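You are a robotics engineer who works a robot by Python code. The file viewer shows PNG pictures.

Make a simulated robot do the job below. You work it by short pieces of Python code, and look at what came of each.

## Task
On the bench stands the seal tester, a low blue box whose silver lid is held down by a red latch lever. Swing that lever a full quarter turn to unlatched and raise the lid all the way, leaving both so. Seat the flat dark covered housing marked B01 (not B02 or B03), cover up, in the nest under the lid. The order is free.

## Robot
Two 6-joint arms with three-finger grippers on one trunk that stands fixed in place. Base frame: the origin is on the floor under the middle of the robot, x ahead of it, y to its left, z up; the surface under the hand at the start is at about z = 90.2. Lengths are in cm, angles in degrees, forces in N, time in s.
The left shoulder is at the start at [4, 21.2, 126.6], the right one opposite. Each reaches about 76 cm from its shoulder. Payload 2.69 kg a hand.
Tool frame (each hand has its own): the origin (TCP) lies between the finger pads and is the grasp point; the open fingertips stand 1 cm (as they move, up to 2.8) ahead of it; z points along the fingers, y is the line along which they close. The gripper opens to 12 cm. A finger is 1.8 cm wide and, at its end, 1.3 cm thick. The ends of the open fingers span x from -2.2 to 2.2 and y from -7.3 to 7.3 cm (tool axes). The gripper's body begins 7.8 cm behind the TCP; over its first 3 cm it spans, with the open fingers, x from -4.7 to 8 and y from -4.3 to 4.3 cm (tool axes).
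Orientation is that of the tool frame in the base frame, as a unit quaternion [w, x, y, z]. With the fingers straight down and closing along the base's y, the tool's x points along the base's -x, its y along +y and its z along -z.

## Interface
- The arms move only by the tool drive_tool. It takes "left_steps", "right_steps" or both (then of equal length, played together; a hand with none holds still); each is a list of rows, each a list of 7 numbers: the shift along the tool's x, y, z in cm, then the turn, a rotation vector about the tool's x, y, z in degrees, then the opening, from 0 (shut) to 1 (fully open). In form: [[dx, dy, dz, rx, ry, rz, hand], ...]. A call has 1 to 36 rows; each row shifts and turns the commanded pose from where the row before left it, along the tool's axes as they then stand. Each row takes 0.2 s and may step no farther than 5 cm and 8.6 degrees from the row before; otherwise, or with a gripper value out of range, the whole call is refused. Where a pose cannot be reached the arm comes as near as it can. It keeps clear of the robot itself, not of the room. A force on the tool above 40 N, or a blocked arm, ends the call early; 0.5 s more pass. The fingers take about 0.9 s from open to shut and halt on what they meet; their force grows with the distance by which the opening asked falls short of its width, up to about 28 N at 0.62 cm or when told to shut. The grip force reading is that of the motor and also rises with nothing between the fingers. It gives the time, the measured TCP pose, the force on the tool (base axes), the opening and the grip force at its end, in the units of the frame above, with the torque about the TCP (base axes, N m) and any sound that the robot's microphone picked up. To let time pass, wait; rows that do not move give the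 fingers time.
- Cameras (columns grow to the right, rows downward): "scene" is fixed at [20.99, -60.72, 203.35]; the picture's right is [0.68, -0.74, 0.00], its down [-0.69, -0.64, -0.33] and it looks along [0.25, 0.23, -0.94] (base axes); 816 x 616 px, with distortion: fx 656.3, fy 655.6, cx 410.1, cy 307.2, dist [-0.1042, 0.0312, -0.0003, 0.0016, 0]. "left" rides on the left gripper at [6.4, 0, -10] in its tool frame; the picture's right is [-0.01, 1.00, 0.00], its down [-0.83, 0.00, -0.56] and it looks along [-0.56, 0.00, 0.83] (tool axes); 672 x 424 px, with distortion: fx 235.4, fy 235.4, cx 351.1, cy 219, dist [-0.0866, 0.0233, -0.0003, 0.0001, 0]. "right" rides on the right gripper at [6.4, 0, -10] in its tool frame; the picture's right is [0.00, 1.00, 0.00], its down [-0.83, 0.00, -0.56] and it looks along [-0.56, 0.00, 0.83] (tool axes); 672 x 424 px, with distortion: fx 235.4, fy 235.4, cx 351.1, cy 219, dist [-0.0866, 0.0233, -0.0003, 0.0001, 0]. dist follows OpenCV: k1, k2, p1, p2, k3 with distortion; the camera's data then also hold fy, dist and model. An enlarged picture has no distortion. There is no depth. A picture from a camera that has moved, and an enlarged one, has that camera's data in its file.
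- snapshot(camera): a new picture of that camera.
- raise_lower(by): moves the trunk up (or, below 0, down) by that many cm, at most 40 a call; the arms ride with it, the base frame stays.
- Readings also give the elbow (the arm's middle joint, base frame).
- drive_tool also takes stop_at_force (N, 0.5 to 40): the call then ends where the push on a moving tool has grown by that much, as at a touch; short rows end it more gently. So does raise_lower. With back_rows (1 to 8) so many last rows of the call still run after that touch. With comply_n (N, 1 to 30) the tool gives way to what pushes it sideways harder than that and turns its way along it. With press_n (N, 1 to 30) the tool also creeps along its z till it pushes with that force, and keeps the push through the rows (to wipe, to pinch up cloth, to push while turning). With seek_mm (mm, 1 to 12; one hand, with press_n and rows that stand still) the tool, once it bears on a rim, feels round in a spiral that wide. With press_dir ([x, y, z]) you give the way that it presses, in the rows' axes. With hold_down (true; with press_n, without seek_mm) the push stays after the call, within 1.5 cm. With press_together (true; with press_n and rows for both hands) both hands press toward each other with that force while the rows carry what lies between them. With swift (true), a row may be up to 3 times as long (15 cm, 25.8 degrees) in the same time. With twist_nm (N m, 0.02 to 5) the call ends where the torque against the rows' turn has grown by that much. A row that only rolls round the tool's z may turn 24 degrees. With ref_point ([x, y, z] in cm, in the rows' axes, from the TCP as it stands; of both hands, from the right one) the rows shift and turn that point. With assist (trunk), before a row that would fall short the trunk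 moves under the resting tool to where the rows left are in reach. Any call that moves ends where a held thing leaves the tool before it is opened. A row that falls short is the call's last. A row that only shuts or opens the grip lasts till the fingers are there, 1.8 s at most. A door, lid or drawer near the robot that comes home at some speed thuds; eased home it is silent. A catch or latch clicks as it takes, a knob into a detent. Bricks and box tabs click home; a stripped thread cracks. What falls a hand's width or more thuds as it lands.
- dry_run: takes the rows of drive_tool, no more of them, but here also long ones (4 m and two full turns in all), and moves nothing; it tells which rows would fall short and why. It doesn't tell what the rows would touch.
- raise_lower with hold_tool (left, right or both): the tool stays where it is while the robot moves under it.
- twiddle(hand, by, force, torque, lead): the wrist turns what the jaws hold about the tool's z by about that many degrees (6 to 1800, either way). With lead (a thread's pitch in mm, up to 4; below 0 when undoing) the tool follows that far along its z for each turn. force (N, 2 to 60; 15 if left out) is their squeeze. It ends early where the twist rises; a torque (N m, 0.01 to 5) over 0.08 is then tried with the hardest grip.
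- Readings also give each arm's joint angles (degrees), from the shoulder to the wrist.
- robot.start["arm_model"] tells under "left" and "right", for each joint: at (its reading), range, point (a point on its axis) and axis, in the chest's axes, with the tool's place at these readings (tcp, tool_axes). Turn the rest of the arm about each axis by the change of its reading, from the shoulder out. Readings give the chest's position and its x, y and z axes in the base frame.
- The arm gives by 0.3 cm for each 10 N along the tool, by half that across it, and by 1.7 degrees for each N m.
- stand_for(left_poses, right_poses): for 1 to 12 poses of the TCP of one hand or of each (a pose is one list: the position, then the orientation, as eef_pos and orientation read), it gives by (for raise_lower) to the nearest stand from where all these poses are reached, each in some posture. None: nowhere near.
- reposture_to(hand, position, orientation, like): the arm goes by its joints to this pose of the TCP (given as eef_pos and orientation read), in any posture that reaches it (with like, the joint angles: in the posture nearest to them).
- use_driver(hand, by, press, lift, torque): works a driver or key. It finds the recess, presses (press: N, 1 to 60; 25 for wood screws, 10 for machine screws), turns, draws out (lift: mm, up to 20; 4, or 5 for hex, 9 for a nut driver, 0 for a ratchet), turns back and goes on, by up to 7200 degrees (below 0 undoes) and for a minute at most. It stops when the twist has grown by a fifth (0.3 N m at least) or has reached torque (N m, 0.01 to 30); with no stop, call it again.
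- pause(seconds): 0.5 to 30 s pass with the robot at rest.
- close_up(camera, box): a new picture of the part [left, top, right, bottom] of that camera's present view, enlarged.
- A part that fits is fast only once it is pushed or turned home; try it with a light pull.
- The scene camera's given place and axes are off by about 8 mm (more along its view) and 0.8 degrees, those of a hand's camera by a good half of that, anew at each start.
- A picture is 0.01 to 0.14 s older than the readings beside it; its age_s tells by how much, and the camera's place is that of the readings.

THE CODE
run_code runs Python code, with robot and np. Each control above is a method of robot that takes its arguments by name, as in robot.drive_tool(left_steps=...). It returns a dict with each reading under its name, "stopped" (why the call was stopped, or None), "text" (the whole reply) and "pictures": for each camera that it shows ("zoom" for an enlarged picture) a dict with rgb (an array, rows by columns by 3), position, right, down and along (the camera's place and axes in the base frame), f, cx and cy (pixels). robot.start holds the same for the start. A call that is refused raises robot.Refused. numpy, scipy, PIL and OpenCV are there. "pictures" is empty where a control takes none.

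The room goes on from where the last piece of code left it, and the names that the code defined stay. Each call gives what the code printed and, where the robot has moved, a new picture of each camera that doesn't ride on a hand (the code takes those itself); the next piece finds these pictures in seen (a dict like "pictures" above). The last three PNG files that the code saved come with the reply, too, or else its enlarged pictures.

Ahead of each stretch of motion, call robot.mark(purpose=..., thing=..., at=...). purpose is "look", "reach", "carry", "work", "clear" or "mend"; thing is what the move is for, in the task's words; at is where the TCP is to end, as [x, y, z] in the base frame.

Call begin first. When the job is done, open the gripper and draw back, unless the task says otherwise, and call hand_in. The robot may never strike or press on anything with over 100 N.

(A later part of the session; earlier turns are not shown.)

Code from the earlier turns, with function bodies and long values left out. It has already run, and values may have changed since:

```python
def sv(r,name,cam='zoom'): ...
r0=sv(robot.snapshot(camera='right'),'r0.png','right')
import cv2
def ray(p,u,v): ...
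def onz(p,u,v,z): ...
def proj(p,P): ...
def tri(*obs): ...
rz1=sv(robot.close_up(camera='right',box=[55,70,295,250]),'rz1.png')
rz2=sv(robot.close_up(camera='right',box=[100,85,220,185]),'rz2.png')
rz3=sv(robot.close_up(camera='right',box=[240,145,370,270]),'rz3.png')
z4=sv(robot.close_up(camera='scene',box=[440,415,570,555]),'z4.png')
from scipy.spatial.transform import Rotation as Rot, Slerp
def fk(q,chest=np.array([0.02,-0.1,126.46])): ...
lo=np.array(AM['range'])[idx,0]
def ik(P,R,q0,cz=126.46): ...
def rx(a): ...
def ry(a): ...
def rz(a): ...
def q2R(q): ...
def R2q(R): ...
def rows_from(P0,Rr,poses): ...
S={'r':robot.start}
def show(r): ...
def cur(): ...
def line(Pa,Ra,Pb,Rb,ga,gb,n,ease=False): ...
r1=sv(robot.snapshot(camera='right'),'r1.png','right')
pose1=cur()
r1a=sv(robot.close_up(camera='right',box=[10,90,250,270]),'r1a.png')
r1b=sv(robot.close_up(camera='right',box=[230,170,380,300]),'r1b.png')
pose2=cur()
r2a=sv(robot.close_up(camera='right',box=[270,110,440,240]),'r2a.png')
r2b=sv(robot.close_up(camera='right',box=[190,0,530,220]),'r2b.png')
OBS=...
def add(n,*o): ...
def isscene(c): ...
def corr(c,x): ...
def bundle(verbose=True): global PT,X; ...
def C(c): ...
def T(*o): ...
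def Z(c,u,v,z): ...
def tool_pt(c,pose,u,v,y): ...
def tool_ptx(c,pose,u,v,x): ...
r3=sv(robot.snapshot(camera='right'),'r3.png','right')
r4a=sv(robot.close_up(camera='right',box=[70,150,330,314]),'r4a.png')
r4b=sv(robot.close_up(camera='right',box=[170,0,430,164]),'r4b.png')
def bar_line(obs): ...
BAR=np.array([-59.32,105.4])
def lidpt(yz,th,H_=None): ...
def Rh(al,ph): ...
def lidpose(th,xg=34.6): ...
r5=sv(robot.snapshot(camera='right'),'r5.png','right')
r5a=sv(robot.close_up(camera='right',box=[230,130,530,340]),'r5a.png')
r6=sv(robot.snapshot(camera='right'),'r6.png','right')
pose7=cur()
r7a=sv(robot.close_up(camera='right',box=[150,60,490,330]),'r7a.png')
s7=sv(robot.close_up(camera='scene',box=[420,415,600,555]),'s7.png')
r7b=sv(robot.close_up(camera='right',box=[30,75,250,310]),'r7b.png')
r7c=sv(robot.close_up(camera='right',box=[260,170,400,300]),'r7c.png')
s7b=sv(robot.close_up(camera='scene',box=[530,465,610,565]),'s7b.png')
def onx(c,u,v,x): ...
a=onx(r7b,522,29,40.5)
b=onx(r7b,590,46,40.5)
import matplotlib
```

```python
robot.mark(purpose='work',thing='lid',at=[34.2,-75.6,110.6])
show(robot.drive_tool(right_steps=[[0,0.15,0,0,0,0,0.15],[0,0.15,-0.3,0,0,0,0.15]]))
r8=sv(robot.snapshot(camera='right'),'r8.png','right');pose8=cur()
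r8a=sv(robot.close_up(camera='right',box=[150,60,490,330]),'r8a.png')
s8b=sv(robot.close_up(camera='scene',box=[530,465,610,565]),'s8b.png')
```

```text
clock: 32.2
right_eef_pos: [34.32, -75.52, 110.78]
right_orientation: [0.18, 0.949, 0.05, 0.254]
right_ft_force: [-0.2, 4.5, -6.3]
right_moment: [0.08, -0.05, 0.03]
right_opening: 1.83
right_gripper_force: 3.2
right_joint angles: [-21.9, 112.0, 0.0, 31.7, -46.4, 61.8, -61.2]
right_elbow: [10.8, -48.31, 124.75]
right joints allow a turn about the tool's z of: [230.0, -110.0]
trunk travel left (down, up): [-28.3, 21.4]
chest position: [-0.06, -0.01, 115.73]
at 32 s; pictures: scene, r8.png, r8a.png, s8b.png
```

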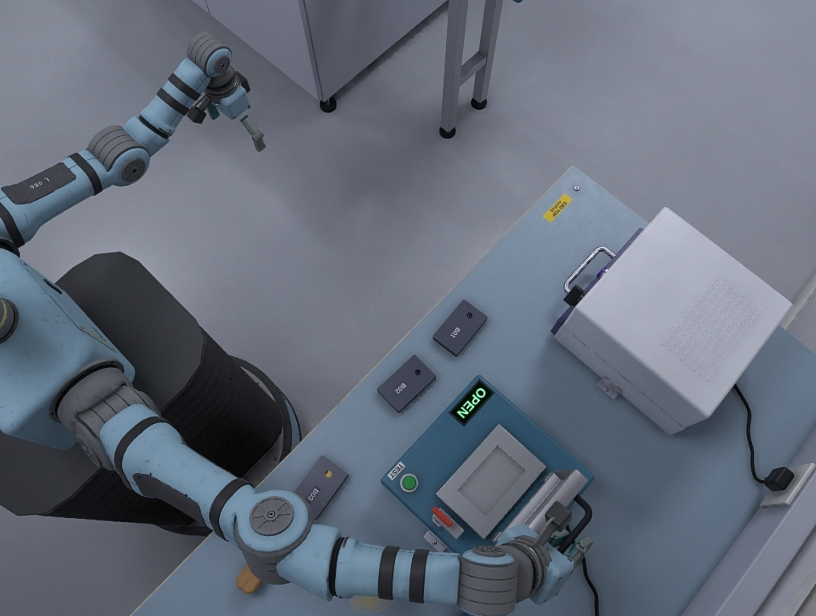

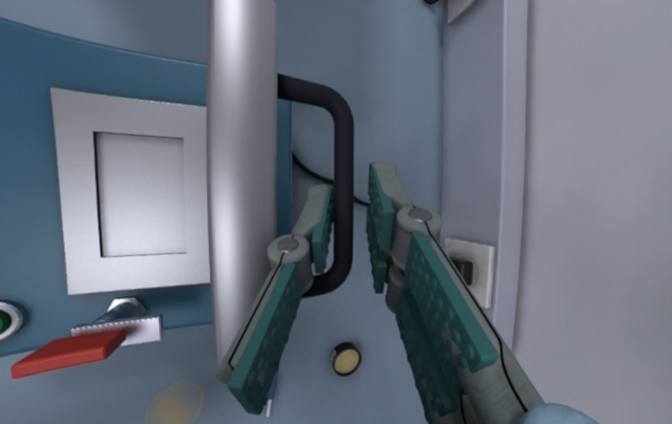

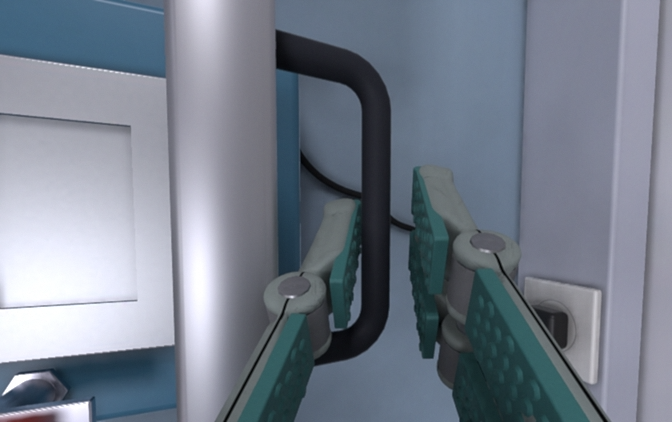

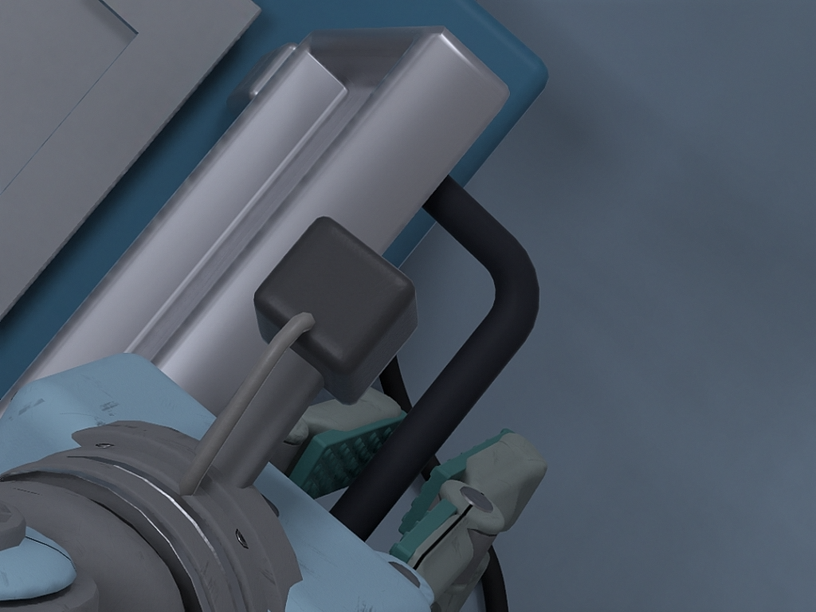

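```python
robot.mark(purpose='clear',thing='lid handle',at=[31.3,-73.4,115.5])
rows=[[0,-0.2,-0.3,0,0,0,0.1525],[0,-0.05,-0.5,0,0,0,0.1525],[0,0,-0.6,0,0,0,0.1525],[0,0,-0.8,0,0,0,0.1525],[0,0,-1.0,0,0,0,0.1525],[0,0,-1.4,0,0,0,0.1525],[0,0,-1.4,0,0,0,0.1525]]
d=robot.dry_run(right_steps=rows)['text'];print(d)
assert 'every row' in d
show(robot.drive_tool(right_steps=rows,stop_at_force=15))
r9=sv(robot.snapshot(camera='right'),'r9.png','right');pose9=cur()
s9b=sv(robot.close_up(camera='scene',box=[530,465,610,565]),'s9b.png')
```

```text
every row is in reach
clock: 35.6
right_eef_pos: [31.32, -73.5, 115.59]
right_orientation: [0.182, 0.949, 0.049, 0.254]
right_ft_force: [-0.2, 0.2, 0.3]
right_moment: [0.0, -0.02, 0.0]
right_opening: 1.75
right_gripper_force: 0.1
right_joint angles: [5.9, 109.3, 0.0, 45.6, -73.0, 71.8, -49.8]
right_elbow: [5.65, -48.85, 125.69]
right joints allow a turn about the tool's z of: [220.0, -120.0]
trunk travel left (down, up): [-28.3, 21.4]
chest position: [-0.11, 0.02, 115.73]
at 36 s; pictures: scene, r9.png, s9b.png
```

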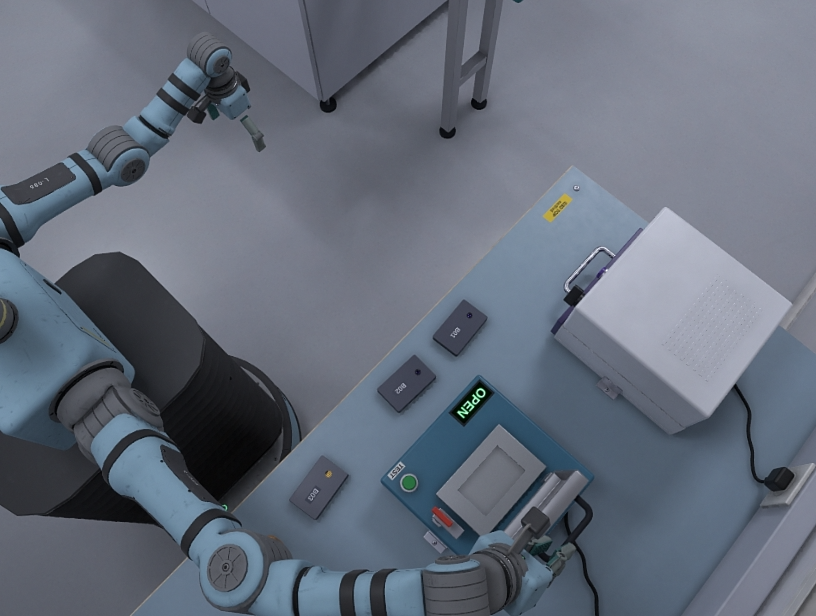

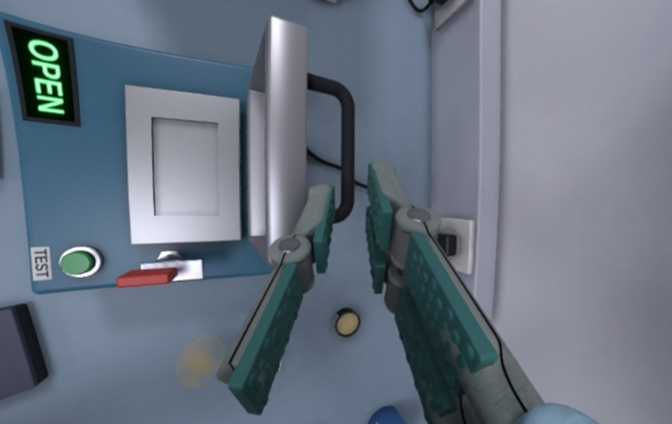

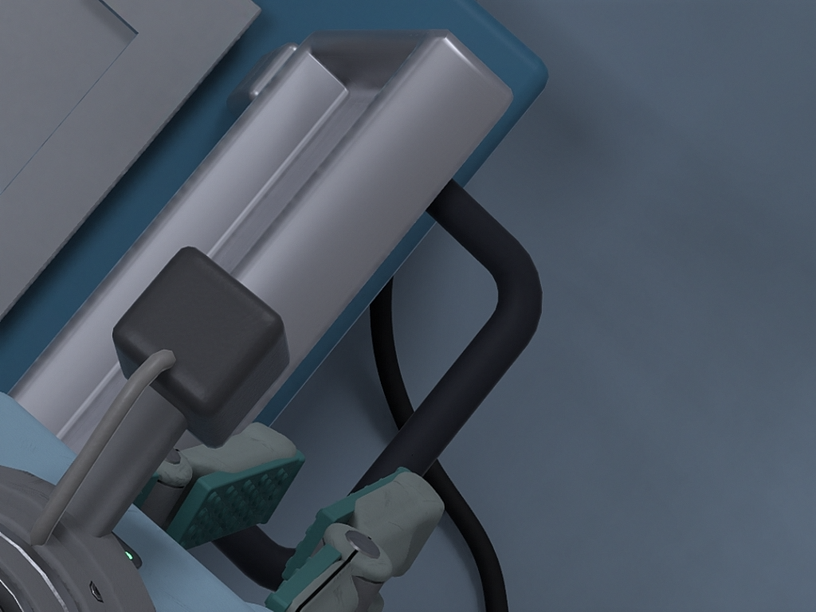

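```python
print(T((r9,271,17),(s9b,446,31)),T((r9,307,26),(s9b,514,95)))
P0,Rs=cur();Rp=Rh(6,28)
sl=Slerp([0,1],Rot.from_matrix([Rs,Rp]))
way=[[31.5,-72.7,115.9],[31.9,-71.3,116.1],[32.4,-69.6,116.1],[32.9,-68.0,115.7],[33.4,-66.9,114.8],[33.8,-66.4,113.5],[34.1,-66.4,112.4],[34.2,-66.7,111.8]]
poses=[(np.array(w),sl((i+1)/len(way)).as_matrix(),0) for i,w in enumerate(way)]
push=[(np.array([34.2,y,111.8-0.13*max(0,-68-y)]),Rp,0) for y in np.arange(-67.1,-73.5,-0.3)]
d=robot.dry_run(right_steps=rows_from(P0,Rs,poses+push))['text'];print(d)
assert 'every row' in d
robot.mark(purpose='reach',thing='lid',at=way[-1])
r=robot.drive_tool(right_steps=rows_from(P0,Rs,poses));show(r)
r10=sv(robot.snapshot(camera='right'),'r10.png','right');pose10=cur()
```

```text
(array([ 43.13, -70.26, 111.36]), [0.04, 0.04]) (array([ 43.02, -72.32, 111.51]), [0.01, 0.01])
every row is in reach
clock: 37.8
right_eef_pos: [34.23, -66.7, 111.6]
right_orientation: [0.24, 0.969, 0.011, 0.052]
right_ft_force: [0.6, 0.2, 0.2]
right_moment: [0.02, -0.02, -0.01]
right_opening: 0.0
right_gripper_force: 22.6
right_joint angles: [-12.8, 121.0, 0.0, 67.1, -81.4, 74.8, -17.4]
right_elbow: [10.05, -46.15, 129.45]
right joints allow a turn about the tool's z of: [190.0, -150.0]
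trunk travel left (down, up): [-28.3, 21.4]
chest position: [0.03, 0.01, 115.56]
at 38 s; pictures: scene, r10.png
```

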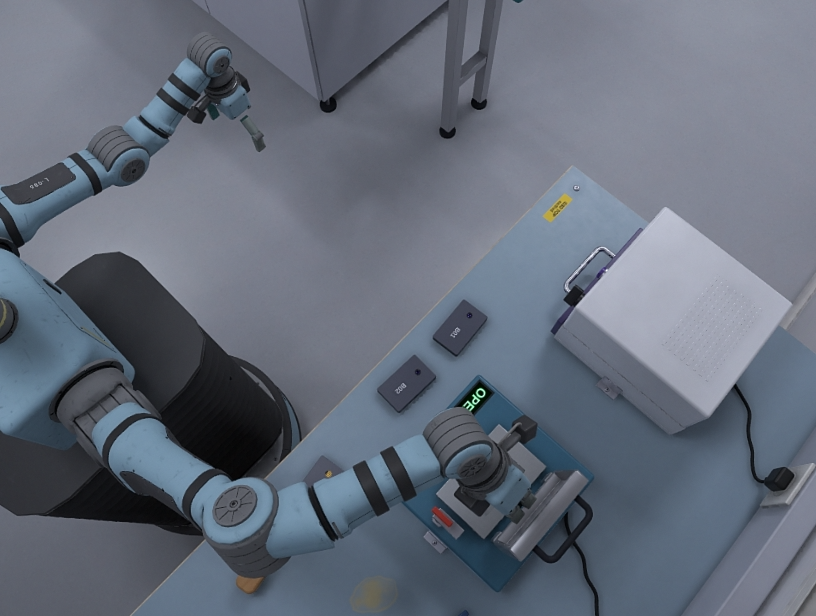

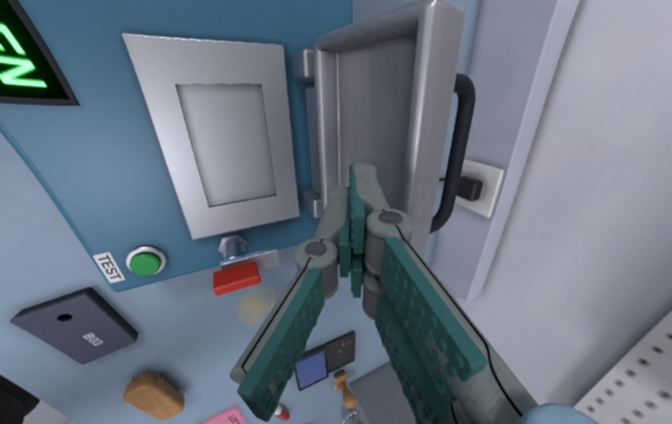

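```python
r10a=sv(robot.close_up(camera='right',box=[100,20,340,260]),'r10a.png')
robot.mark(purpose='work',thing='lid',at=[34.2,-71,111.3])
show(robot.drive_tool(right_steps=rows_from(*poses[-1][:2],push),stop_at_force=6))
r11=sv(robot.snapshot(camera='right'),'r11.png','right');pose11=cur()
s11=sv(robot.close_up(camera='scene',box=[490,460,630,590]),'s11.png')
```

```text
clock: 40.7
right_eef_pos: [34.26, -69.62, 111.39]
right_orientation: [0.24, 0.969, 0.011, 0.053]
right_ft_force: [0.5, 3.3, -0.7]
right_moment: [0.05, -0.02, 0.0]
right_opening: 0.0
right_gripper_force: 22.4
right_joint angles: [-20.3, 122.0, 0.0, 55.3, -74.6, 71.3, -26.5]
right_elbow: [11.92, -45.92, 129.08]
right joints allow a turn about the tool's z of: [200.0, -140.0]
trunk travel left (down, up): [-28.3, 21.4]
chest position: [0.05, 0.19, 115.59]
stopped in row 12 (right hand): the force on the tool changed by as much as was asked; the commanded pose now lies on the row's line, as far along as the tool got
at 41 s; pictures: scene, r10a.png, r11.png, s11.png
```

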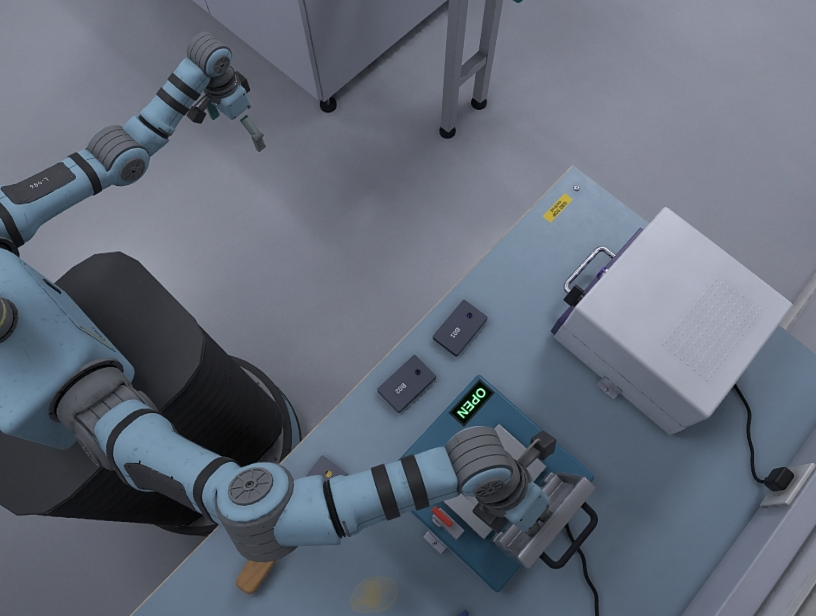

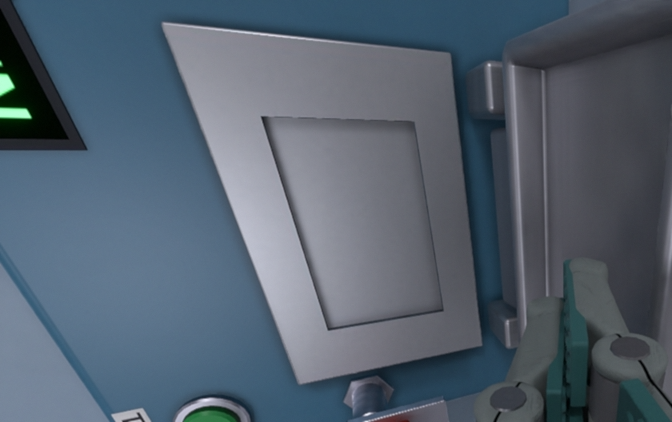

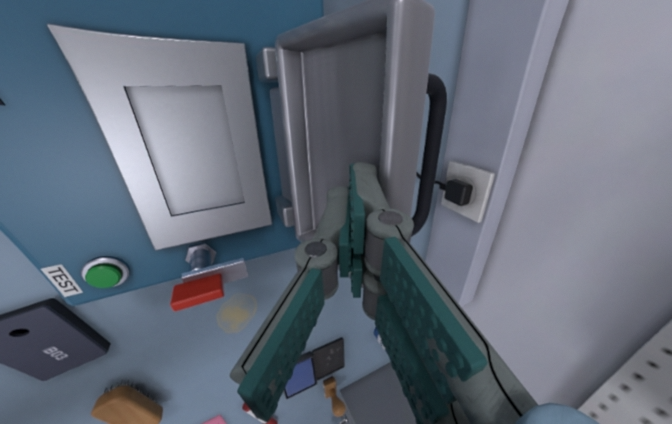

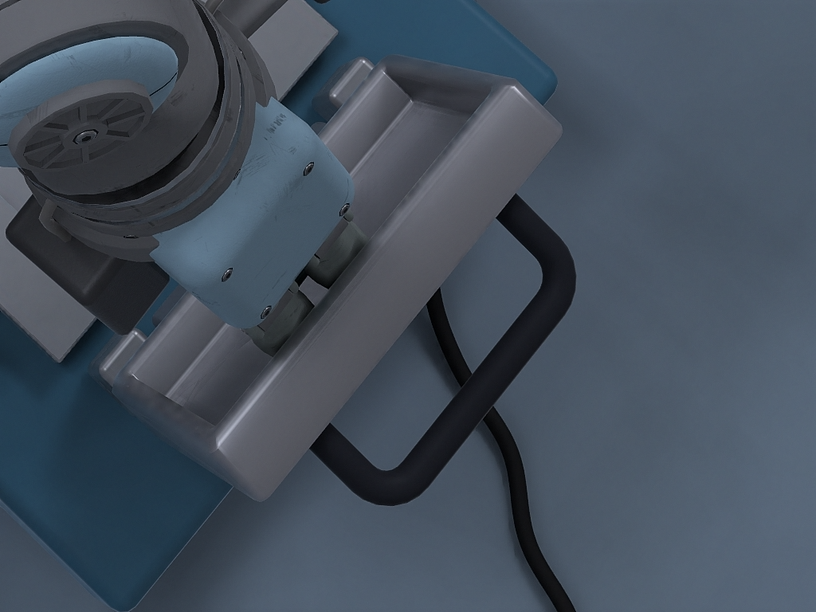

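```python
add('nest corner',(r10a,299,384));add('nest back corner',(r10a,482,346));add('nest c3',(r10a,162,22));add('nest c4',(r10a,451,53))
add('pk1',(r10a,328,331));add('pk2',(r10a,443,310));add('pk3',(r10a,261,116));add('pk4',(r10a,415,121))
add('button',(r10,145,263),(r11,102,275));add('B03 hole',(r10,65,317))
bundle()
Hh=np.array([-69.85,99.75])
for c,u,v in[(s9b,446,31),(s11,517,85)]:
    a=Z(c,u,v,111.3);print(a,np.degrees(np.arctan2(a[2]-Hh[1],a[1]-Hh[0])-np.arctan2(99.0-Hh[1],-58.3-Hh[0])))
a=T((r11,279,38),(s11,385,60));b=T((r11,402,0),(s11,517,85));print(a,b,np.degrees(np.arctan2(*(b[0]-a[0])[[2,1]])))
a=T((r10,316,42),(s9b,312,38));b=T((r10,434,2),(s9b,446,31));print(a,b,np.degrees(np.arctan2(*(b[0]-a[0])[[2,1]])))
print('bar',bar_line([(r11,432,150),(s11,480,385)]))
print('pocket floor',onx(r7b,178,108,40.68),onx(r7b,168,103,40.68),onx(r7b,195,329,31.2),onx(r7b,189,331,31.2))
sb=sv(robot.close_up(camera='scene',box=[420,295,500,360]),'sb.png')
```

```text
[-0.72 -0.3   0.26  0.42 -0.26 -0.3  -0.08 -0.6   0.95 -0.11  0.35  0.08] [0.47 0.38 0.23 0.19 0.24 0.16 0.06 0.06 0.06 0.09 0.11 0.11] 36.22038086156499
B01 lens [ 56.28 -41.07  91.57] [0.1  0.08 0.13] [0.07, 0.08, 0.03, 0.03]
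B02 lens [ 42.22 -41.41  91.55] [0.06 0.06 0.13] [0.08, 0.06, 0.08, 0.12, 0.05, 0.08]
B01 a [ 57.96 -38.14  91.56] [0.14 0.08 0.19] [0.02, 0.01, 0.01]
B01 b [ 58.28 -43.78  91.62] [0.14 0.08 0.18] [0.04, 0.02, 0.02]
B01 c [ 49.25 -44.32  91.41] [0.11 0.07 0.19] [0.01, 0.04, 0.05]
B01 d [ 48.85 -38.73  91.4 ] [0.14 0.08 0.21] [0.11, 0.05, 0.07]
button [ 26.99 -53.54  98.11] [0.03 0.04 0.1 ] [0.06, 0.11, 0.04, 0.07, 0.1, 0.04, 0.12, 0.1]
screw [ 23.15 -62.75  90.4 ] [0.05 0.05 0.13] [0.03, 0.03, 0.06, 0.03]
tongue near [ 30.12 -59.96 101.49] [0.04 0.05 0.09] [0.03, 0.04, 0.02, 0.05, 0.04]
tongue far [ 30.14 -61.65 101.45] [0.04 0.05 0.09] [0.02, 0.01, 0.01, 0.03, 0.05]
red +x near [ 28.09 -60.4  103.69] [0.04 0.05 0.09] [0.04, 0.12, 0.06, 0.06, 0.05]
red +x far [ 28.11 -61.2  103.62] [0.04 0.05 0.09] [0.02, 0.04, 0.03, 0.04, 0.03]
red -x near [ 24.56 -60.36 103.64] [0.05 0.05 0.1 ] [0.03, 0.02, 0.05, 0.05]
red -x far [ 24.58 -61.19 103.62] [0.05 0.05 0.11] [0.02, 0.04, 0.04, 0.06]
nest corner [ 28.53 -57.76  98.15] [0.04 0.04 0.09] [0.09, 0.04, 0.04, 0.02, 0.04]
ready [ 47.12 -50.72  97.29] [0.15 0.11 0.2 ] [0.03, 0.27, 0.28]
ready2 [ 39.46 -50.71  97.48] [0.12 0.09 0.29] [0.09, 0.09]
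ready3 [ 39.53 -53.91  97.26] [0.1  0.09 0.24] [0.03, 0.03]
test a [ 25.47 -50.23  97.24] [0.04 0.04 0.12] [0.02, 0.06, 0.03, 0.0]
test b [ 25.49 -51.33  97.21] [0.04 0.04 0.12] [0.02, 0.06, 0.06, 0.02]
test c [ 28.51 -50.21  97.2 ] [0.04 0.04 0.11] [0.02, 0.05, 0.03, 0.02]
test d [ 28.52 -51.32  97.23] [0.04 0.05 0.13] [0.07, 0.07, 0.05, 0.05]
ready4 [ 47.19 -53.93  97.19] [0.11 0.08 0.14] [0.03, 0.01, 0.02]
B03 hole [ 19.18 -42.41  91.58] [0.08 0.08 0.14] [0.03, 0.06, 0.05, 0.08, 0.05, 0.02, 0.07]
nest back corner [ 28.56 -67.76  98.49] [0.05 0.04 0.16] [0.02, 0.02, 0.0, 0.03]
nest c3 [ 43.52 -57.83  98.22] [0.06 0.07 0.14] [0.05, 0.02, 0.06]
nest c4 [ 43.52 -67.82  98.29] [0.08 0.06 0.23] [0.06, 0.02, 0.05]
pk1 [ 31.25 -59.85  98.31] [0.05 0.06 0.15] [0.02, 0.02, 0.03]
pk2 [ 31.27 -65.76  98.24] [0.05 0.05 0.18] [0.01, 0.01, 0.01]
pk3 [ 40.78 -59.83  98.25] [0.05 0.06 0.15] [0.03, 0.01, 0.03]
pk4 [ 40.8  -65.8   98.25] [0.06 0.05 0.2 ] [0.03, 0.01, 0.03]
[ 43.22 -70.28 111.3 ] 95.82538733506921
[ 43.13 -71.8  111.3 ] 103.30547980031322
(array([ 42.77, -69.1 , 103.78]), [0.15, 0.15]) (array([ 43.06, -71.8 , 111.38]), [0.06, 0.06]) 109.56938273671533
(array([ 42.95, -68.85, 102.78]), [0.12, 0.12]) (array([ 43.1 , -70.23, 111.74]), [0.02, 0.02]) 98.77251952755202
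bar (array([-76.66, 109.22]), array([0., 0.]))
pocket floor [ 40.68 -59.96  97.95] [ 40.68 -60.04  98.67] [ 31.2  -59.76  97.72] [ 31.2  -59.75  98.09]
at 41 s; pictures: sb.png
```

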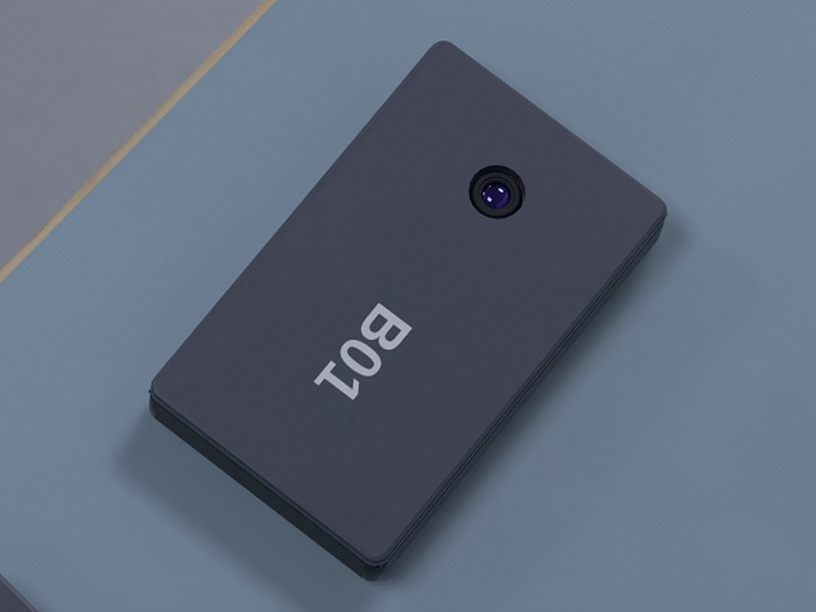

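```python
P0,Rs=cur()
show(robot.drive_tool(right_steps=rows_from(P0,Rs,[(P0+np.array([0,-0.15,-0.03])*i,Rs,0) for i in range(1,9)]),stop_at_force=7))
s12=sv(robot.close_up(camera='scene',box=[490,460,630,590]),'s12.png')
g=lambda c:cv2.cvtColor(c['rgb'],cv2.COLOR_RGB2GRAY).astype(np.float32)
print(cv2.phaseCorrelate(g(s11)[190:330,490:610],g(s12)[190:330,490:610]))
for u,v in[(442,36),(671,210),(377,564),(147,392)]:print(Z(sb,u,v,91.55))
```

```text
clock: 42.0
right_eef_pos: [34.25, -69.65, 111.39]
right_orientation: [0.237, 0.97, 0.011, 0.052]
right_ft_force: [1.2, 5.5, -0.9]
right_moment: [0.03, -0.02, -0.02]
right_opening: 0.0
right_gripper_force: 22.7
right_joint angles: [-20.7, 122.0, 0.0, 54.7, -74.0, 71.3, -27.1]
right_elbow: [12.3, -46.36, 129.11]
right joints allow a turn about the tool's z of: [200.0, -140.0]
trunk travel left (down, up): [-28.3, 21.4]
chest position: [0.06, 0.24, 115.59]
stopped in row 4 (right hand): the force on the tool changed by as much as was asked; the commanded pose now lies on the row's line, as far along as the tool got
((-0.023477697191076174, -0.025724851762163325), 1.0193391720453897)
[ 58.   -38.18  91.55]
[ 58.31 -43.74  91.55]
[ 49.22 -44.29  91.55]
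[ 48.78 -38.85  91.55]
at 42 s; pictures: scene, s12.png
```

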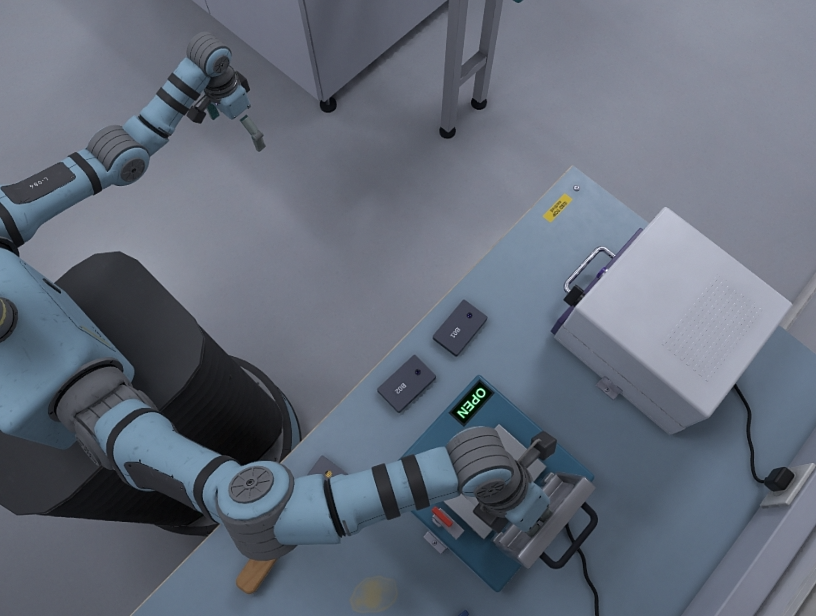

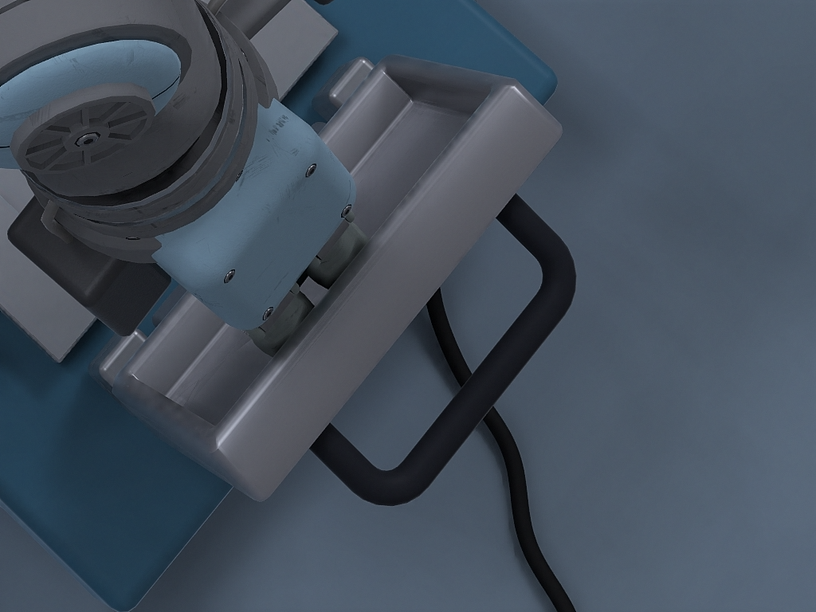

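```python
def ony(c,u,v,y):
    o,d=ray(C(c),u,v);return o+d*(y-o[1])/d[1]
for v in(150,220,290):print(v,g(r7b)[v,165:200].astype(int))
for v,(a,b) in {150:(172.5,180.5),220:(179,186.5)}.items():
    t=Z(r7b,a,v,98.25);print(t,ony(r7b,b,v,t[1]))
for c,t,b in[(r1b,(372,301),(372,284)),(rz3,(395,273),(395,260)),(sb,(262,479),(255,494))]:
    t=Z(c,*t,91.5);print(t,onx(c,*b,t[0]))
print(Z(r0,356,100,90.2),'tips')
for (u,v,y) in[(226,202,-6),(235,231,-6),(484,179,6),(459,250,6)]:print(tool_pt(r1,pose1,u,v,y))
print(tool_pt(r2a,pose2,198,248,-2.08),tool_pt(r2a,pose2,455,180,2.08),tool_ptx(r2a,pose2,455,180,2.2),tool_ptx(r2a,pose2,198,248,.9))
P0,Rs=cur()
yaw=3.8;Cb=np.array([53.58,-41.26]);Rb=rz(yaw)@Rh(4,0)
Pb=np.r_[Cb-0.8*np.array([np.cos(np.radians(yaw)),np.sin(np.radians(yaw))]),92.9]
Ph=Pb-4.5*Rb[:,2]
from scipy.interpolate import CubicSpline,PchipInterpolator
def smooth(way,n):
    way=np.array(way,float);s=np.r_[0,np.cumsum(np.linalg.norm(np.diff(way,axis=0),axis=1))];f=PchipInterpolator(s/s[-1],way)
    t=np.linspace(0,1,n+1)[1:];t=0.35*t+0.65*t*t*(3-2*t);return f(t),t
Pc=P0+[0.2,2.5,0.2]
pts,t=smooth([Pc,[37,-61,111],[45,-49.5,107],[51,-42.5,101.5],Ph],16)
sl=Slerp([0,1],Rot.from_matrix([Rs,Rb]))
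poses=[(P0+[0,0.8,0.05],Rs,0),(Pc,Rs,0)]+[(P,sl(s).as_matrix(),0.66*min(1,max(0,(s-0.1)/0.6))) for P,s in zip(pts,t)]
print(robot.dry_run(right_steps=rows_from(P0,Rs,poses+[(Pb,Rb,.6),(Pb+[0,0,10],Rb,.4),(np.array([35.23,-62.81,103]),Rh(4,0),.4),(np.array([35.23,-62.81,100.4]),Rh(4,0),.4)]))['text'])
```

```text
150 [170 171 170 169 168 172 173 126  58  32  36  32  30  35  56  69  76  84
 100 117 131 141 150 155 161 162 163 164 165 166 164 165 165 167 166]
220 [204 204 203 204 203 205 203 202 204 203 202 206 211 157  73  28  31  30
  27  35  56  75  87 102 120 141 159 171 182 189 195 200 199 201 200]
290 [233 232 233 233 233 236 234 235 234 232 233 234 233 233 232 235 233 239
 242 199 100  31  29  28  24  36  71  89 102 119 143 166 183 201 211]
[ 38.88 -59.83  98.25] [ 38.97 -59.83  97.76]
[ 35.98 -59.84  98.25] [ 35.99 -59.84  97.79]
[ 48.99 -41.47  91.5 ] [ 48.99 -41.63  90.23]
[ 48.99 -41.54  91.5 ] [ 48.99 -41.67  90.09]
[ 49.   -41.59  91.5 ] [ 49.   -41.49  90.26]
[ 25.8  -34.92  90.2 ] tips
[ 0.86 -6.    0.83]
[-0.86 -6.    0.79]
[2.22 6.   0.55]
[-2.04  6.    0.63]
[ 1.11 -2.08  1.92] [1.91 2.08 2.84] [2.2  1.93 2.08] [ 0.9  -2.15  2.35]
right hand would fall short: row 12, 13, 14, 15, 16, 17, 18, 19, 20, 21 (row 12: joint 2 at its end (1 is at the shoulder); short by 0.5 cm and 0.0 degrees; another posture of the arm reaches the last pose; with assist the robot looks for a place from which the rows are in reach)
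at 42 s; pictures: scene
```

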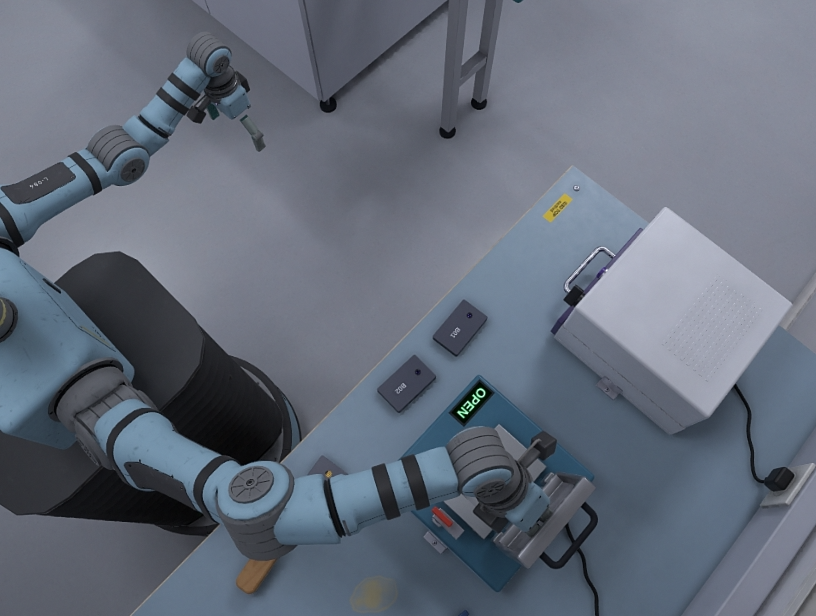

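```python
Rn=Rh(4,0);Pn=np.array([35.23,-62.81,100.4])
keys=[(Ph,Rb),(Pb,Rb),(np.array([51,-44,101.5]),Rb),(np.array([44,-53,104.5]),Rb),(Pn+[0,0,3],Rn),(Pn,Rn)]
for cz in(115.6,120,124,128):
    print(cz);q=np.array([65,25,0,45,-170,105,20.])
    for P,R in keys:
        best=[]
        for q0 in([65,25,0,45,-160,105,20.],[65,25,0,45,10,-105,-160.],[65,25,0,45,10,-105,160.]):
            q,e=ik(P,R,q0,cz);best.append((round(e,2),q.round(0).tolist()))
        print(P,best)
print(robot.stand_for(right_poses=[P.tolist()+R2q(R) for P,R in keys])['text'])
```

```text
115.6
[ 52.47 -41.33  97.39] [(np.float64(1.37), [70.0, 27.0, 0.0, 49.0, -164.0, 115.0, -22.0]), (np.float64(7.9), [49.0, 35.0, 0.0, 83.0, 38.0, -115.0, -172.0]), (np.float64(0.13), [73.0, 25.0, 0.0, 45.0, 10.0, -115.0, 157.0])]
[ 52.78 -41.31  92.9 ] [(np.float64(0.88), [64.0, 26.0, 0.0, 50.0, -164.0, 111.0, -21.0]), (np.float64(7.69), [47.0, 32.0, 0.0, 82.0, 32.0, -115.0, -172.0]), (np.float64(0.0), [67.0, 25.0, 0.0, 45.0, 12.0, -110.0, 158.0])]
[ 51.  -44.  101.5] [(np.float64(2.43), [77.0, 31.0, 0.0, 41.0, -164.0, 115.0, -26.0]), (np.float64(8.54), [50.0, 43.0, 0.0, 87.0, 46.0, -115.0, -172.0]), (np.float64(0.74), [82.0, 27.0, 0.0, 34.0, 6.0, -115.0, 152.0])]
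[ 44.  -53.  104.5] [(np.float64(3.34), [83.0, 44.0, 0.0, 35.0, -164.0, 115.0, -40.0]), (np.float64(8.27), [43.0, 64.0, 0.0, 92.0, 62.0, -115.0, -172.0]), (np.float64(1.45), [91.0, 39.0, 0.0, 24.0, 2.0, -115.0, 138.0])]
[ 35.23 -62.81 103.4 ] [(np.float64(1.55), [80.0, 57.0, 0.0, 34.0, -164.0, 115.0, -50.0]), (np.float64(7.35), [-4.0, 107.0, 0.0, 84.0, 94.0, -78.0, -172.0]), (np.float64(0.69), [86.0, 55.0, 0.0, 28.0, 7.0, -115.0, 128.0])]
[ 35.23 -62.81 100.4 ] [(np.float64(0.59), [74.0, 57.0, 0.0, 37.0, -161.0, 115.0, -48.0]), (np.float64(6.99), [-8.0, 105.0, 0.0, 84.0, 93.0, -75.0, -172.0]), (np.float64(0.59), [74.0, 57.0, 0.0, 37.0, 19.0, -115.0, 132.0])]
120
[ 52.47 -41.33  97.39] [(np.float64(0.75), [64.0, 26.0, 0.0, 51.0, -164.0, 112.0, -21.0]), (np.float64(7.56), [47.0, 33.0, 0.0, 82.0, 33.0, -115.0, -172.0]), (np.float64(0.0), [66.0, 25.0, 0.0, 47.0, 12.0, -111.0, 158.0])]
[ 52.78 -41.31  92.9 ] [(np.float64(0.65), [61.0, 26.0, 0.0, 47.0, -164.0, 105.0, -21.0]), (np.float64(7.84), [43.0, 31.0, 0.0, 80.0, 30.0, -110.0, -172.0]), (np.float64(0.0), [63.0, 24.0, 0.0, 43.0, 13.0, -104.0, 158.0])]
[ 51.  -44.  101.5] [(np.float64(0.92), [69.0, 30.0, 0.0, 48.0, -164.0, 115.0, -24.0]), (np.float64(7.84), [46.0, 41.0, 0.0, 86.0, 42.0, -115.0, -172.0]), (np.float64(0.26), [72.0, 28.0, 0.0, 45.0, 12.0, -115.0, 155.0])]
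[ 44.  -53.  104.5] [(np.float64(1.77), [76.0, 43.0, 0.0, 38.0, -164.0, 115.0, -38.0]), (np.float64(7.66), [39.0, 61.0, 0.0, 92.0, 59.0, -113.0, -172.0]), (np.float64(1.54), [79.0, 41.0, 0.0, 34.0, 11.0, -115.0, 140.0])]
[ 35.23 -62.81 103.4 ] [(np.float64(0.29), [66.0, 59.0, 0.0, 43.0, -154.0, 115.0, -44.0]), (np.float64(6.84), [-10.0, 105.0, 0.0, 84.0, 93.0, -73.0, -172.0]), (np.float64(0.28), [66.0, 59.0, 0.0, 43.0, 27.0, -115.0, 136.0])]
[ 35.23 -62.81 100.4 ] [(np.float64(0.0), [57.0, 60.0, 0.0, 47.0, -145.0, 112.0, -40.0]), (np.float64(6.57), [-15.0, 104.0, 0.0, 84.0, 92.0, -68.0, -172.0]), (np.float64(0.0), [57.0, 60.0, 0.0, 47.0, 35.0, -112.0, 140.0])]
124
[ 52.47 -41.33  97.39] [(np.float64(0.53), [60.0, 26.0, 0.0, 48.0, -164.0, 106.0, -21.0]), (np.float64(7.69), [43.0, 31.0, 0.0, 81.0, 31.0, -111.0, -172.0]), (np.float64(0.0), [62.0, 25.0, 0.0, 45.0, 14.0, -106.0, 158.0])]
[ 52.78 -41.31  92.9 ] [(np.float64(0.61), [58.0, 25.0, 0.0, 42.0, -164.0, 98.0, -22.0]), (np.float64(8.1), [39.0, 29.0, 0.0, 78.0, 26.0, -104.0, -172.0]), (np.float64(0.0), [61.0, 24.0, 0.0, 38.0, 13.0, -97.0, 158.0])]
[ 51.  -44.  101.5] [(np.float64(0.22), [64.0, 29.0, 0.0, 50.0, -164.0, 112.0, -23.0]), (np.float64(7.64), [44.0, 38.0, 0.0, 85.0, 38.0, -115.0, -172.0]), (np.float64(0.0), [65.0, 29.0, 0.0, 48.0, 15.0, -112.0, 156.0])]
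[ 44.  -53.  104.5] [(np.float64(0.78), [64.0, 44.0, 0.0, 49.0, -157.0, 115.0, -33.0]), (np.float64(7.38), [32.0, 61.0, 0.0, 92.0, 58.0, -107.0, -172.0]), (np.float64(0.78), [64.0, 44.0, 0.0, 49.0, 23.0, -115.0, 147.0])]
[ 35.23 -62.81 103.4 ] [(np.float64(0.0), [55.0, 61.0, 0.0, 47.0, -144.0, 111.0, -39.0]), (np.float64(6.49), [-17.0, 104.0, 0.0, 84.0, 92.0, -66.0, -172.0]), (np.float64(0.0), [55.0, 61.0, 0.0, 47.0, 36.0, -111.0, 141.0])]
[ 35.23 -62.81 100.4 ] [(np.float64(0.0), [49.0, 61.0, 0.0, 47.0, -140.0, 106.0, -38.0]), (np.float64(6.28), [-24.0, 104.0, 0.0, 84.0, 93.0, -59.0, -172.0]), (np.float64(0.0), [49.0, 61.0, 0.0, 47.0, 40.0, -106.0, 142.0])]
128
[ 52.47 -41.33  97.39] [(np.float64(0.46), [58.0, 25.0, 0.0, 44.0, -164.0, 100.0, -21.0]), (np.float64(7.95), [39.0, 30.0, 0.0, 79.0, 28.0, -105.0, -172.0]), (np.float64(0.0), [59.0, 24.0, 0.0, 41.0, 14.0, -99.0, 158.0])]
[ 52.78 -41.31  92.9 ] [(np.float64(0.71), [57.0, 24.0, 0.0, 36.0, -164.0, 90.0, -23.0]), (np.float64(8.44), [37.0, 26.0, 0.0, 74.0, 22.0, -98.0, -172.0]), (np.float64(0.0), [61.0, 23.0, 0.0, 28.0, 13.0, -87.0, 156.0])]
[ 51.  -44.  101.5] [(np.float64(0.0), [61.0, 29.0, 0.0, 47.0, -164.0, 106.0, -24.0]), (np.float64(7.77), [39.0, 37.0, 0.0, 84.0, 35.0, -110.0, -172.0]), (np.float64(0.0), [61.0, 29.0, 0.0, 47.0, 16.0, -106.0, 156.0])]
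[ 44.  -53.  104.5] [(np.float64(0.0), [55.0, 44.0, 0.0, 54.0, -152.0, 112.0, -30.0]), (np.float64(7.31), [26.0, 60.0, 0.0, 92.0, 56.0, -102.0, -172.0]), (np.float64(0.0), [55.0, 44.0, 0.0, 54.0, 28.0, -112.0, 150.0])]
[ 35.23 -62.81 103.4 ] [(np.float64(0.0), [47.0, 60.0, 0.0, 47.0, -139.0, 105.0, -38.0]), (np.float64(6.22), [-26.0, 105.0, 0.0, 83.0, 93.0, -57.0, -172.0]), (np.float64(0.0), [47.0, 60.0, 0.0, 47.0, 41.0, -105.0, 142.0])]
[ 35.23 -62.81 100.4 ] [(np.float64(0.0), [44.0, 59.0, 0.0, 45.0, -138.0, 100.0, -38.0]), (np.float64(6.09), [-34.0, 106.0, 0.0, 83.0, 95.0, -49.0, -172.0]), (np.float64(0.0), [44.0, 59.0, 0.0, 45.0, 42.0, -100.0, 142.0])]
by: None
at 42 s; pictures: scene
```

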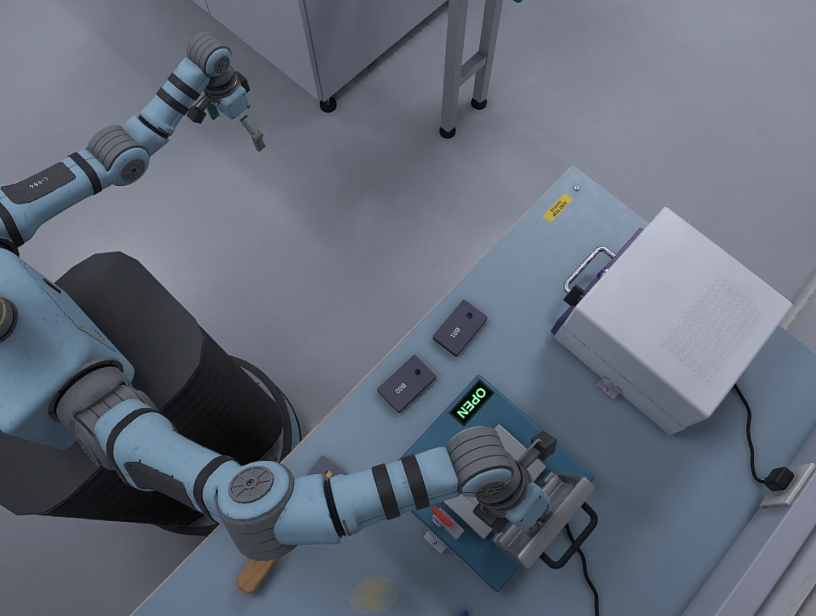

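```python
lo_keep=lo.copy();lo[3]=-200
ex=np.array([np.cos(np.radians(yaw)),np.sin(np.radians(yaw))])
for cz in(122,126,129):
  for off in(0,-1):
    for al in(2,4,6,9,12):
        q,e=ik(np.r_[Cb+off*ex,92.9],rz(yaw)@Rh(al,0),[60,25,0,45,-165,100,-20.],cz);print(cz,off,al,q,round(e,2))
lo[:]=lo_keep
qa=np.array(S['r']['right_joint angles'])
for qb in([60,26,0,46,-164,103,-21],[61,25,0,44,14,-103,158],[61,25,0,44,14,-103,-22]):
    print(qb)
    for s in np.linspace(0,1,7):
        a,b,c=fk(qa*(1-s)+np.array(qb)*s,np.array([0,0,126.]));print(a,b[:,2],c[3])
```

```text
122 0 2 [  70.34   22.48    0.     23.49 -171.75   93.36  -24.35] 0.0
122 0 4 [  65.17   23.29    0.     33.68 -168.68   96.83  -23.11] 0.0
122 0 6 [  61.64   24.07    0.     40.38 -166.17   98.31  -22.02] 0.0
122 0 9 [  57.37   25.24    0.     48.09 -162.76   99.1   -20.42] 0.0
122 0 12 [  53.71   26.44    0.     54.31 -159.59   98.88  -18.83] 0.0
122 -1 2 [  64.03   23.54    0.     35.99 -168.91   99.91  -22.92] 0.0
122 -1 4 [  60.75   24.32    0.     42.23 -166.44  101.17  -21.84] 0.0
122 -1 6 [  57.96   25.11    0.     47.34 -164.13  101.73  -20.77] 0.0
122 -1 9 [  54.26   26.33    0.     53.79 -160.84  101.74  -19.15] 0.0
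122 -1 12 [  50.92   27.58    0.     59.26 -157.71  101.02  -17.51] 0.0
126 0 2 [  71.32   21.89    0.     12.04 -172.26   82.26  -25.37] 0.28
126 0 4 [  65.69   22.53    0.     23.22 -169.27   86.92  -24.45] 0.0
126 0 6 [  60.48   23.32    0.     33.28 -166.33   90.18  -23.1 ] 0.0
126 0 9 [  55.37   24.45    0.     42.58 -162.84   91.76  -21.48] 0.0
126 0 12 [  51.3    25.57    0.     49.48 -159.73   91.85  -19.99] 0.0
126 -1 2 [  63.73   22.79    0.     27.2  -169.3    90.87  -23.95] 0.0
126 -1 4 [  59.29   23.57    0.     35.7  -166.57   93.31  -22.75] 0.0
126 -1 6 [  55.97   24.33    0.     41.81 -164.21   94.36  -21.69] 0.0
126 -1 9 [  51.82   25.48    0.     49.02 -160.98   94.72  -20.15] 0.0
126 -1 12 [  48.21   26.65    0.     54.89 -157.97   94.15  -18.65] 0.0
129 0 2 [  67.89   21.58    0.     12.04 -171.12   78.03  -25.26] 0.77
129 0 4 [  67.7    21.92    0.     12.04 -170.01   77.04  -25.79] 0.32
129 0 6 [  62.76   22.51    0.     21.7  -167.35   80.88  -24.96] 0.0
129 0 9 [  55.31   23.65    0.     35.73 -163.29   84.97  -22.89] 0.0
129 0 12 [  50.58   24.72    0.     43.91 -160.11   85.73  -21.37] 0.0
129 -1 2 [  67.71   22.04    0.     12.04 -170.85   79.18  -25.73] 0.17
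129 -1 4 [  60.53   22.79    0.     26.25 -167.37   85.11  -24.22] 0.0
129 -1 6 [  55.96   23.55    0.     34.85 -164.72   87.49  -22.95] 0.0
129 -1 9 [  51.09   24.65    0.     43.47 -161.4    88.58  -21.39] 0.0
129 -1 12 [  47.12   25.75    0.     50.   -158.42   88.36  -19.96] 0.0
[60, 26, 0, 46, -164, 103, -21]
[ 34.18 -69.8  121.77] [ 0.11 -0.46 -0.88] [ 12.06 -46.05 139.57]
[ 27.44 -73.82 115.76] [ 0.08 -0.39 -0.92] [  7.75 -49.37 133.68]
[ 25.16 -73.54 107.02] [ 0.07 -0.28 -0.96] [  6.73 -50.51 126.31]
[ 28.   -69.35  98.66] [ 0.07 -0.15 -0.99] [  9.31 -49.37 119.34]
[ 34.96 -62.01  93.47] [ 0.07 -0.04 -1.  ] [ 14.79 -46.05 114.51]
[ 43.95 -52.52  93.18] [ 0.07  0.02 -1.  ] [ 21.7  -40.81 113.04]
[ 52.45 -41.88  98.16] [ 0.1   0.01 -1.  ] [ 28.18 -34.04 115.24]
[61, 25, 0, 44, 14, -103, 158]
[ 34.18 -69.8  121.77] [ 0.11 -0.46 -0.88] [ 12.06 -46.05 139.57]
[ 41.57 -72.53 122.65] [ 0.73 -0.32 -0.6 ] [  7.71 -49.39 133.61]
[ 42.75 -78.31 126.55] [ 0.87 -0.48 -0.06] [  6.75 -50.5  126.16]
[ 39.17 -84.12 122.4 ] [ 0.57 -0.81  0.11] [  9.45 -49.3  119.15]
[ 39.37 -81.56 108.98] [ 0.26 -0.93 -0.27] [ 15.08 -45.87 114.4 ]
[ 46.32 -65.74  97.35] [ 0.16 -0.59 -0.79] [ 22.1  -40.49 113.11]
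[ 52.43 -41.56  97.96] [ 0.07  0.   -1.  ] [ 28.56 -33.58 115.56]
[61, 25, 0, 44, 14, -103, -22]
[ 34.18 -69.8  121.77] [ 0.11 -0.46 -0.88] [ 12.06 -46.05 139.57]
[ 41.57 -72.53 122.66] [ 0.73 -0.32 -0.6 ] [  7.71 -49.39 133.61]
[ 42.75 -78.32 126.55] [ 0.87 -0.48 -0.06] [  6.75 -50.5  126.16]
[ 39.16 -84.12 122.4 ] [ 0.57 -0.81  0.11] [  9.45 -49.3  119.15]
[ 39.36 -81.56 108.97] [ 0.26 -0.93 -0.27] [ 15.08 -45.87 114.4 ]
[ 46.32 -65.73  97.34] [ 0.16 -0.59 -0.79] [ 22.1  -40.49 113.11]
[ 52.42 -41.55  97.96] [ 0.07  0.   -1.  ] [ 28.56 -33.58 115.56]
at 42 s; pictures: none, as the robot has not moved
```

```python
AL=6.3;OFF=-1.4
Rb=rz(yaw)@Rh(AL,-0.3);Pb=np.r_[Cb+OFF*ex,92.9];Ph=Pb-7*Rb[:,2]
qh,e=ik(Ph,Rb,[60,25,0,45,-160,100,-20.],126.1);print(Ph,qh,e)
qb,e=ik(Pb,Rb,qh,126.1);print(Pb,qb,e)
for I1,al,ph in[([35,-58,111],6,20),([35,-55,110],6,15),([36,-55,110],12,15),([38,-55,110],18,15),([34,-50,110],6,10),([40,-52,110],22,15)]:
    q1,e1=ik(np.array(I1),Rh(al,ph),qa,115.6);q2,e2=ik(np.array(I1),Rh(al,ph),q1,126.1)
    print(I1,al,ph,q1.round(),round(e1,2),q2.round(),round(e2,2))
    print('   ',[fk(q2*(1-s)+qh*s,np.array([0,0,126.1]))[0].round(1).tolist() for s in np.linspace(0,1,7)])
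```

```text
[ 51.42 -41.44  99.86] [  56.72   27.03    0.     56.17 -161.45  109.14  -19.02] 1.1531910479682357e-13
[ 52.18 -41.35  92.9 ] [  54.18   24.93    0.     44.78 -162.83   95.45  -21.16] 2.7655208802763214e-13
[35, -58, 111] 6 20 [ -8. 124.   0.  82. -74.  78.  -5.] 0.0 [-13. 112.   0.  91. -89.  72.   6.] 0.0
    [[35.0, -57.9, 111.0], [34.2, -62.3, 109.7], [34.4, -64.0, 106.2], [36.5, -62.6, 101.9], [40.7, -57.9, 98.4], [46.2, -50.5, 97.5], [51.4, -41.3, 99.9]]
[35, -55, 110] 6 15 [ -8. 125.   0.  85. -70.  78.  -2.] 0.0 [-13. 112.   0.  94. -85.  71.   8.] 0.0
    [[35.0, -54.9, 110.0], [34.8, -59.8, 109.2], [35.3, -62.2, 106.2], [37.3, -61.4, 102.2], [41.3, -57.3, 98.8], [46.4, -50.3, 97.7], [51.4, -41.3, 99.9]]
[36, -55, 110] 12 15 [ -3. 121.   0.  89. -74.  75.  -1.] 0.0 [ -6. 105.   0.  97. -93.  73.   9.] 0.0
    [[36.0, -54.9, 110.0], [36.5, -59.1, 109.0], [37.4, -61.0, 106.1], [39.6, -60.0, 102.5], [43.1, -56.1, 99.5], [47.4, -49.6, 98.4], [51.4, -41.3, 99.9]]
[38, -55, 110] 18 15 [ -2. 119.   0.  89. -76.  70.   0.] 0.0 [ -4. 102.   0.  98. -96.  69.   9.] 0.0
    [[38.0, -54.9, 110.0], [38.3, -59.1, 109.0], [39.0, -61.0, 106.2], [40.9, -59.9, 102.6], [44.0, -55.9, 99.7], [47.8, -49.5, 98.5], [51.4, -41.3, 99.9]]
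[34, -50, 110] 6 10 [ -3. 125.   0.  94. -66.  79.   4.] 0.0 [ -8. 110.   0. 103. -83.  74.  15.] 0.0
    [[34.0, -49.9, 110.0], [35.7, -55.3, 109.8], [37.0, -58.7, 107.6], [39.3, -59.0, 104.0], [42.8, -55.9, 100.6], [47.2, -49.7, 98.8], [51.4, -41.3, 99.9]]
[40, -52, 110] 22 15 [ -4. 122.   0.  95. -76.  63.   7.] 0.0 [-10. 108.   0. 103. -96.  59.  18.] 0.0
    [[40.0, -51.9, 110.0], [40.1, -57.8, 110.3], [40.1, -61.3, 108.0], [41.2, -61.2, 104.1], [44.0, -57.5, 100.4], [47.8, -50.5, 98.6], [51.4, -41.3, 99.9]]
at 42 s; pictures: none, as the robot has not moved
```

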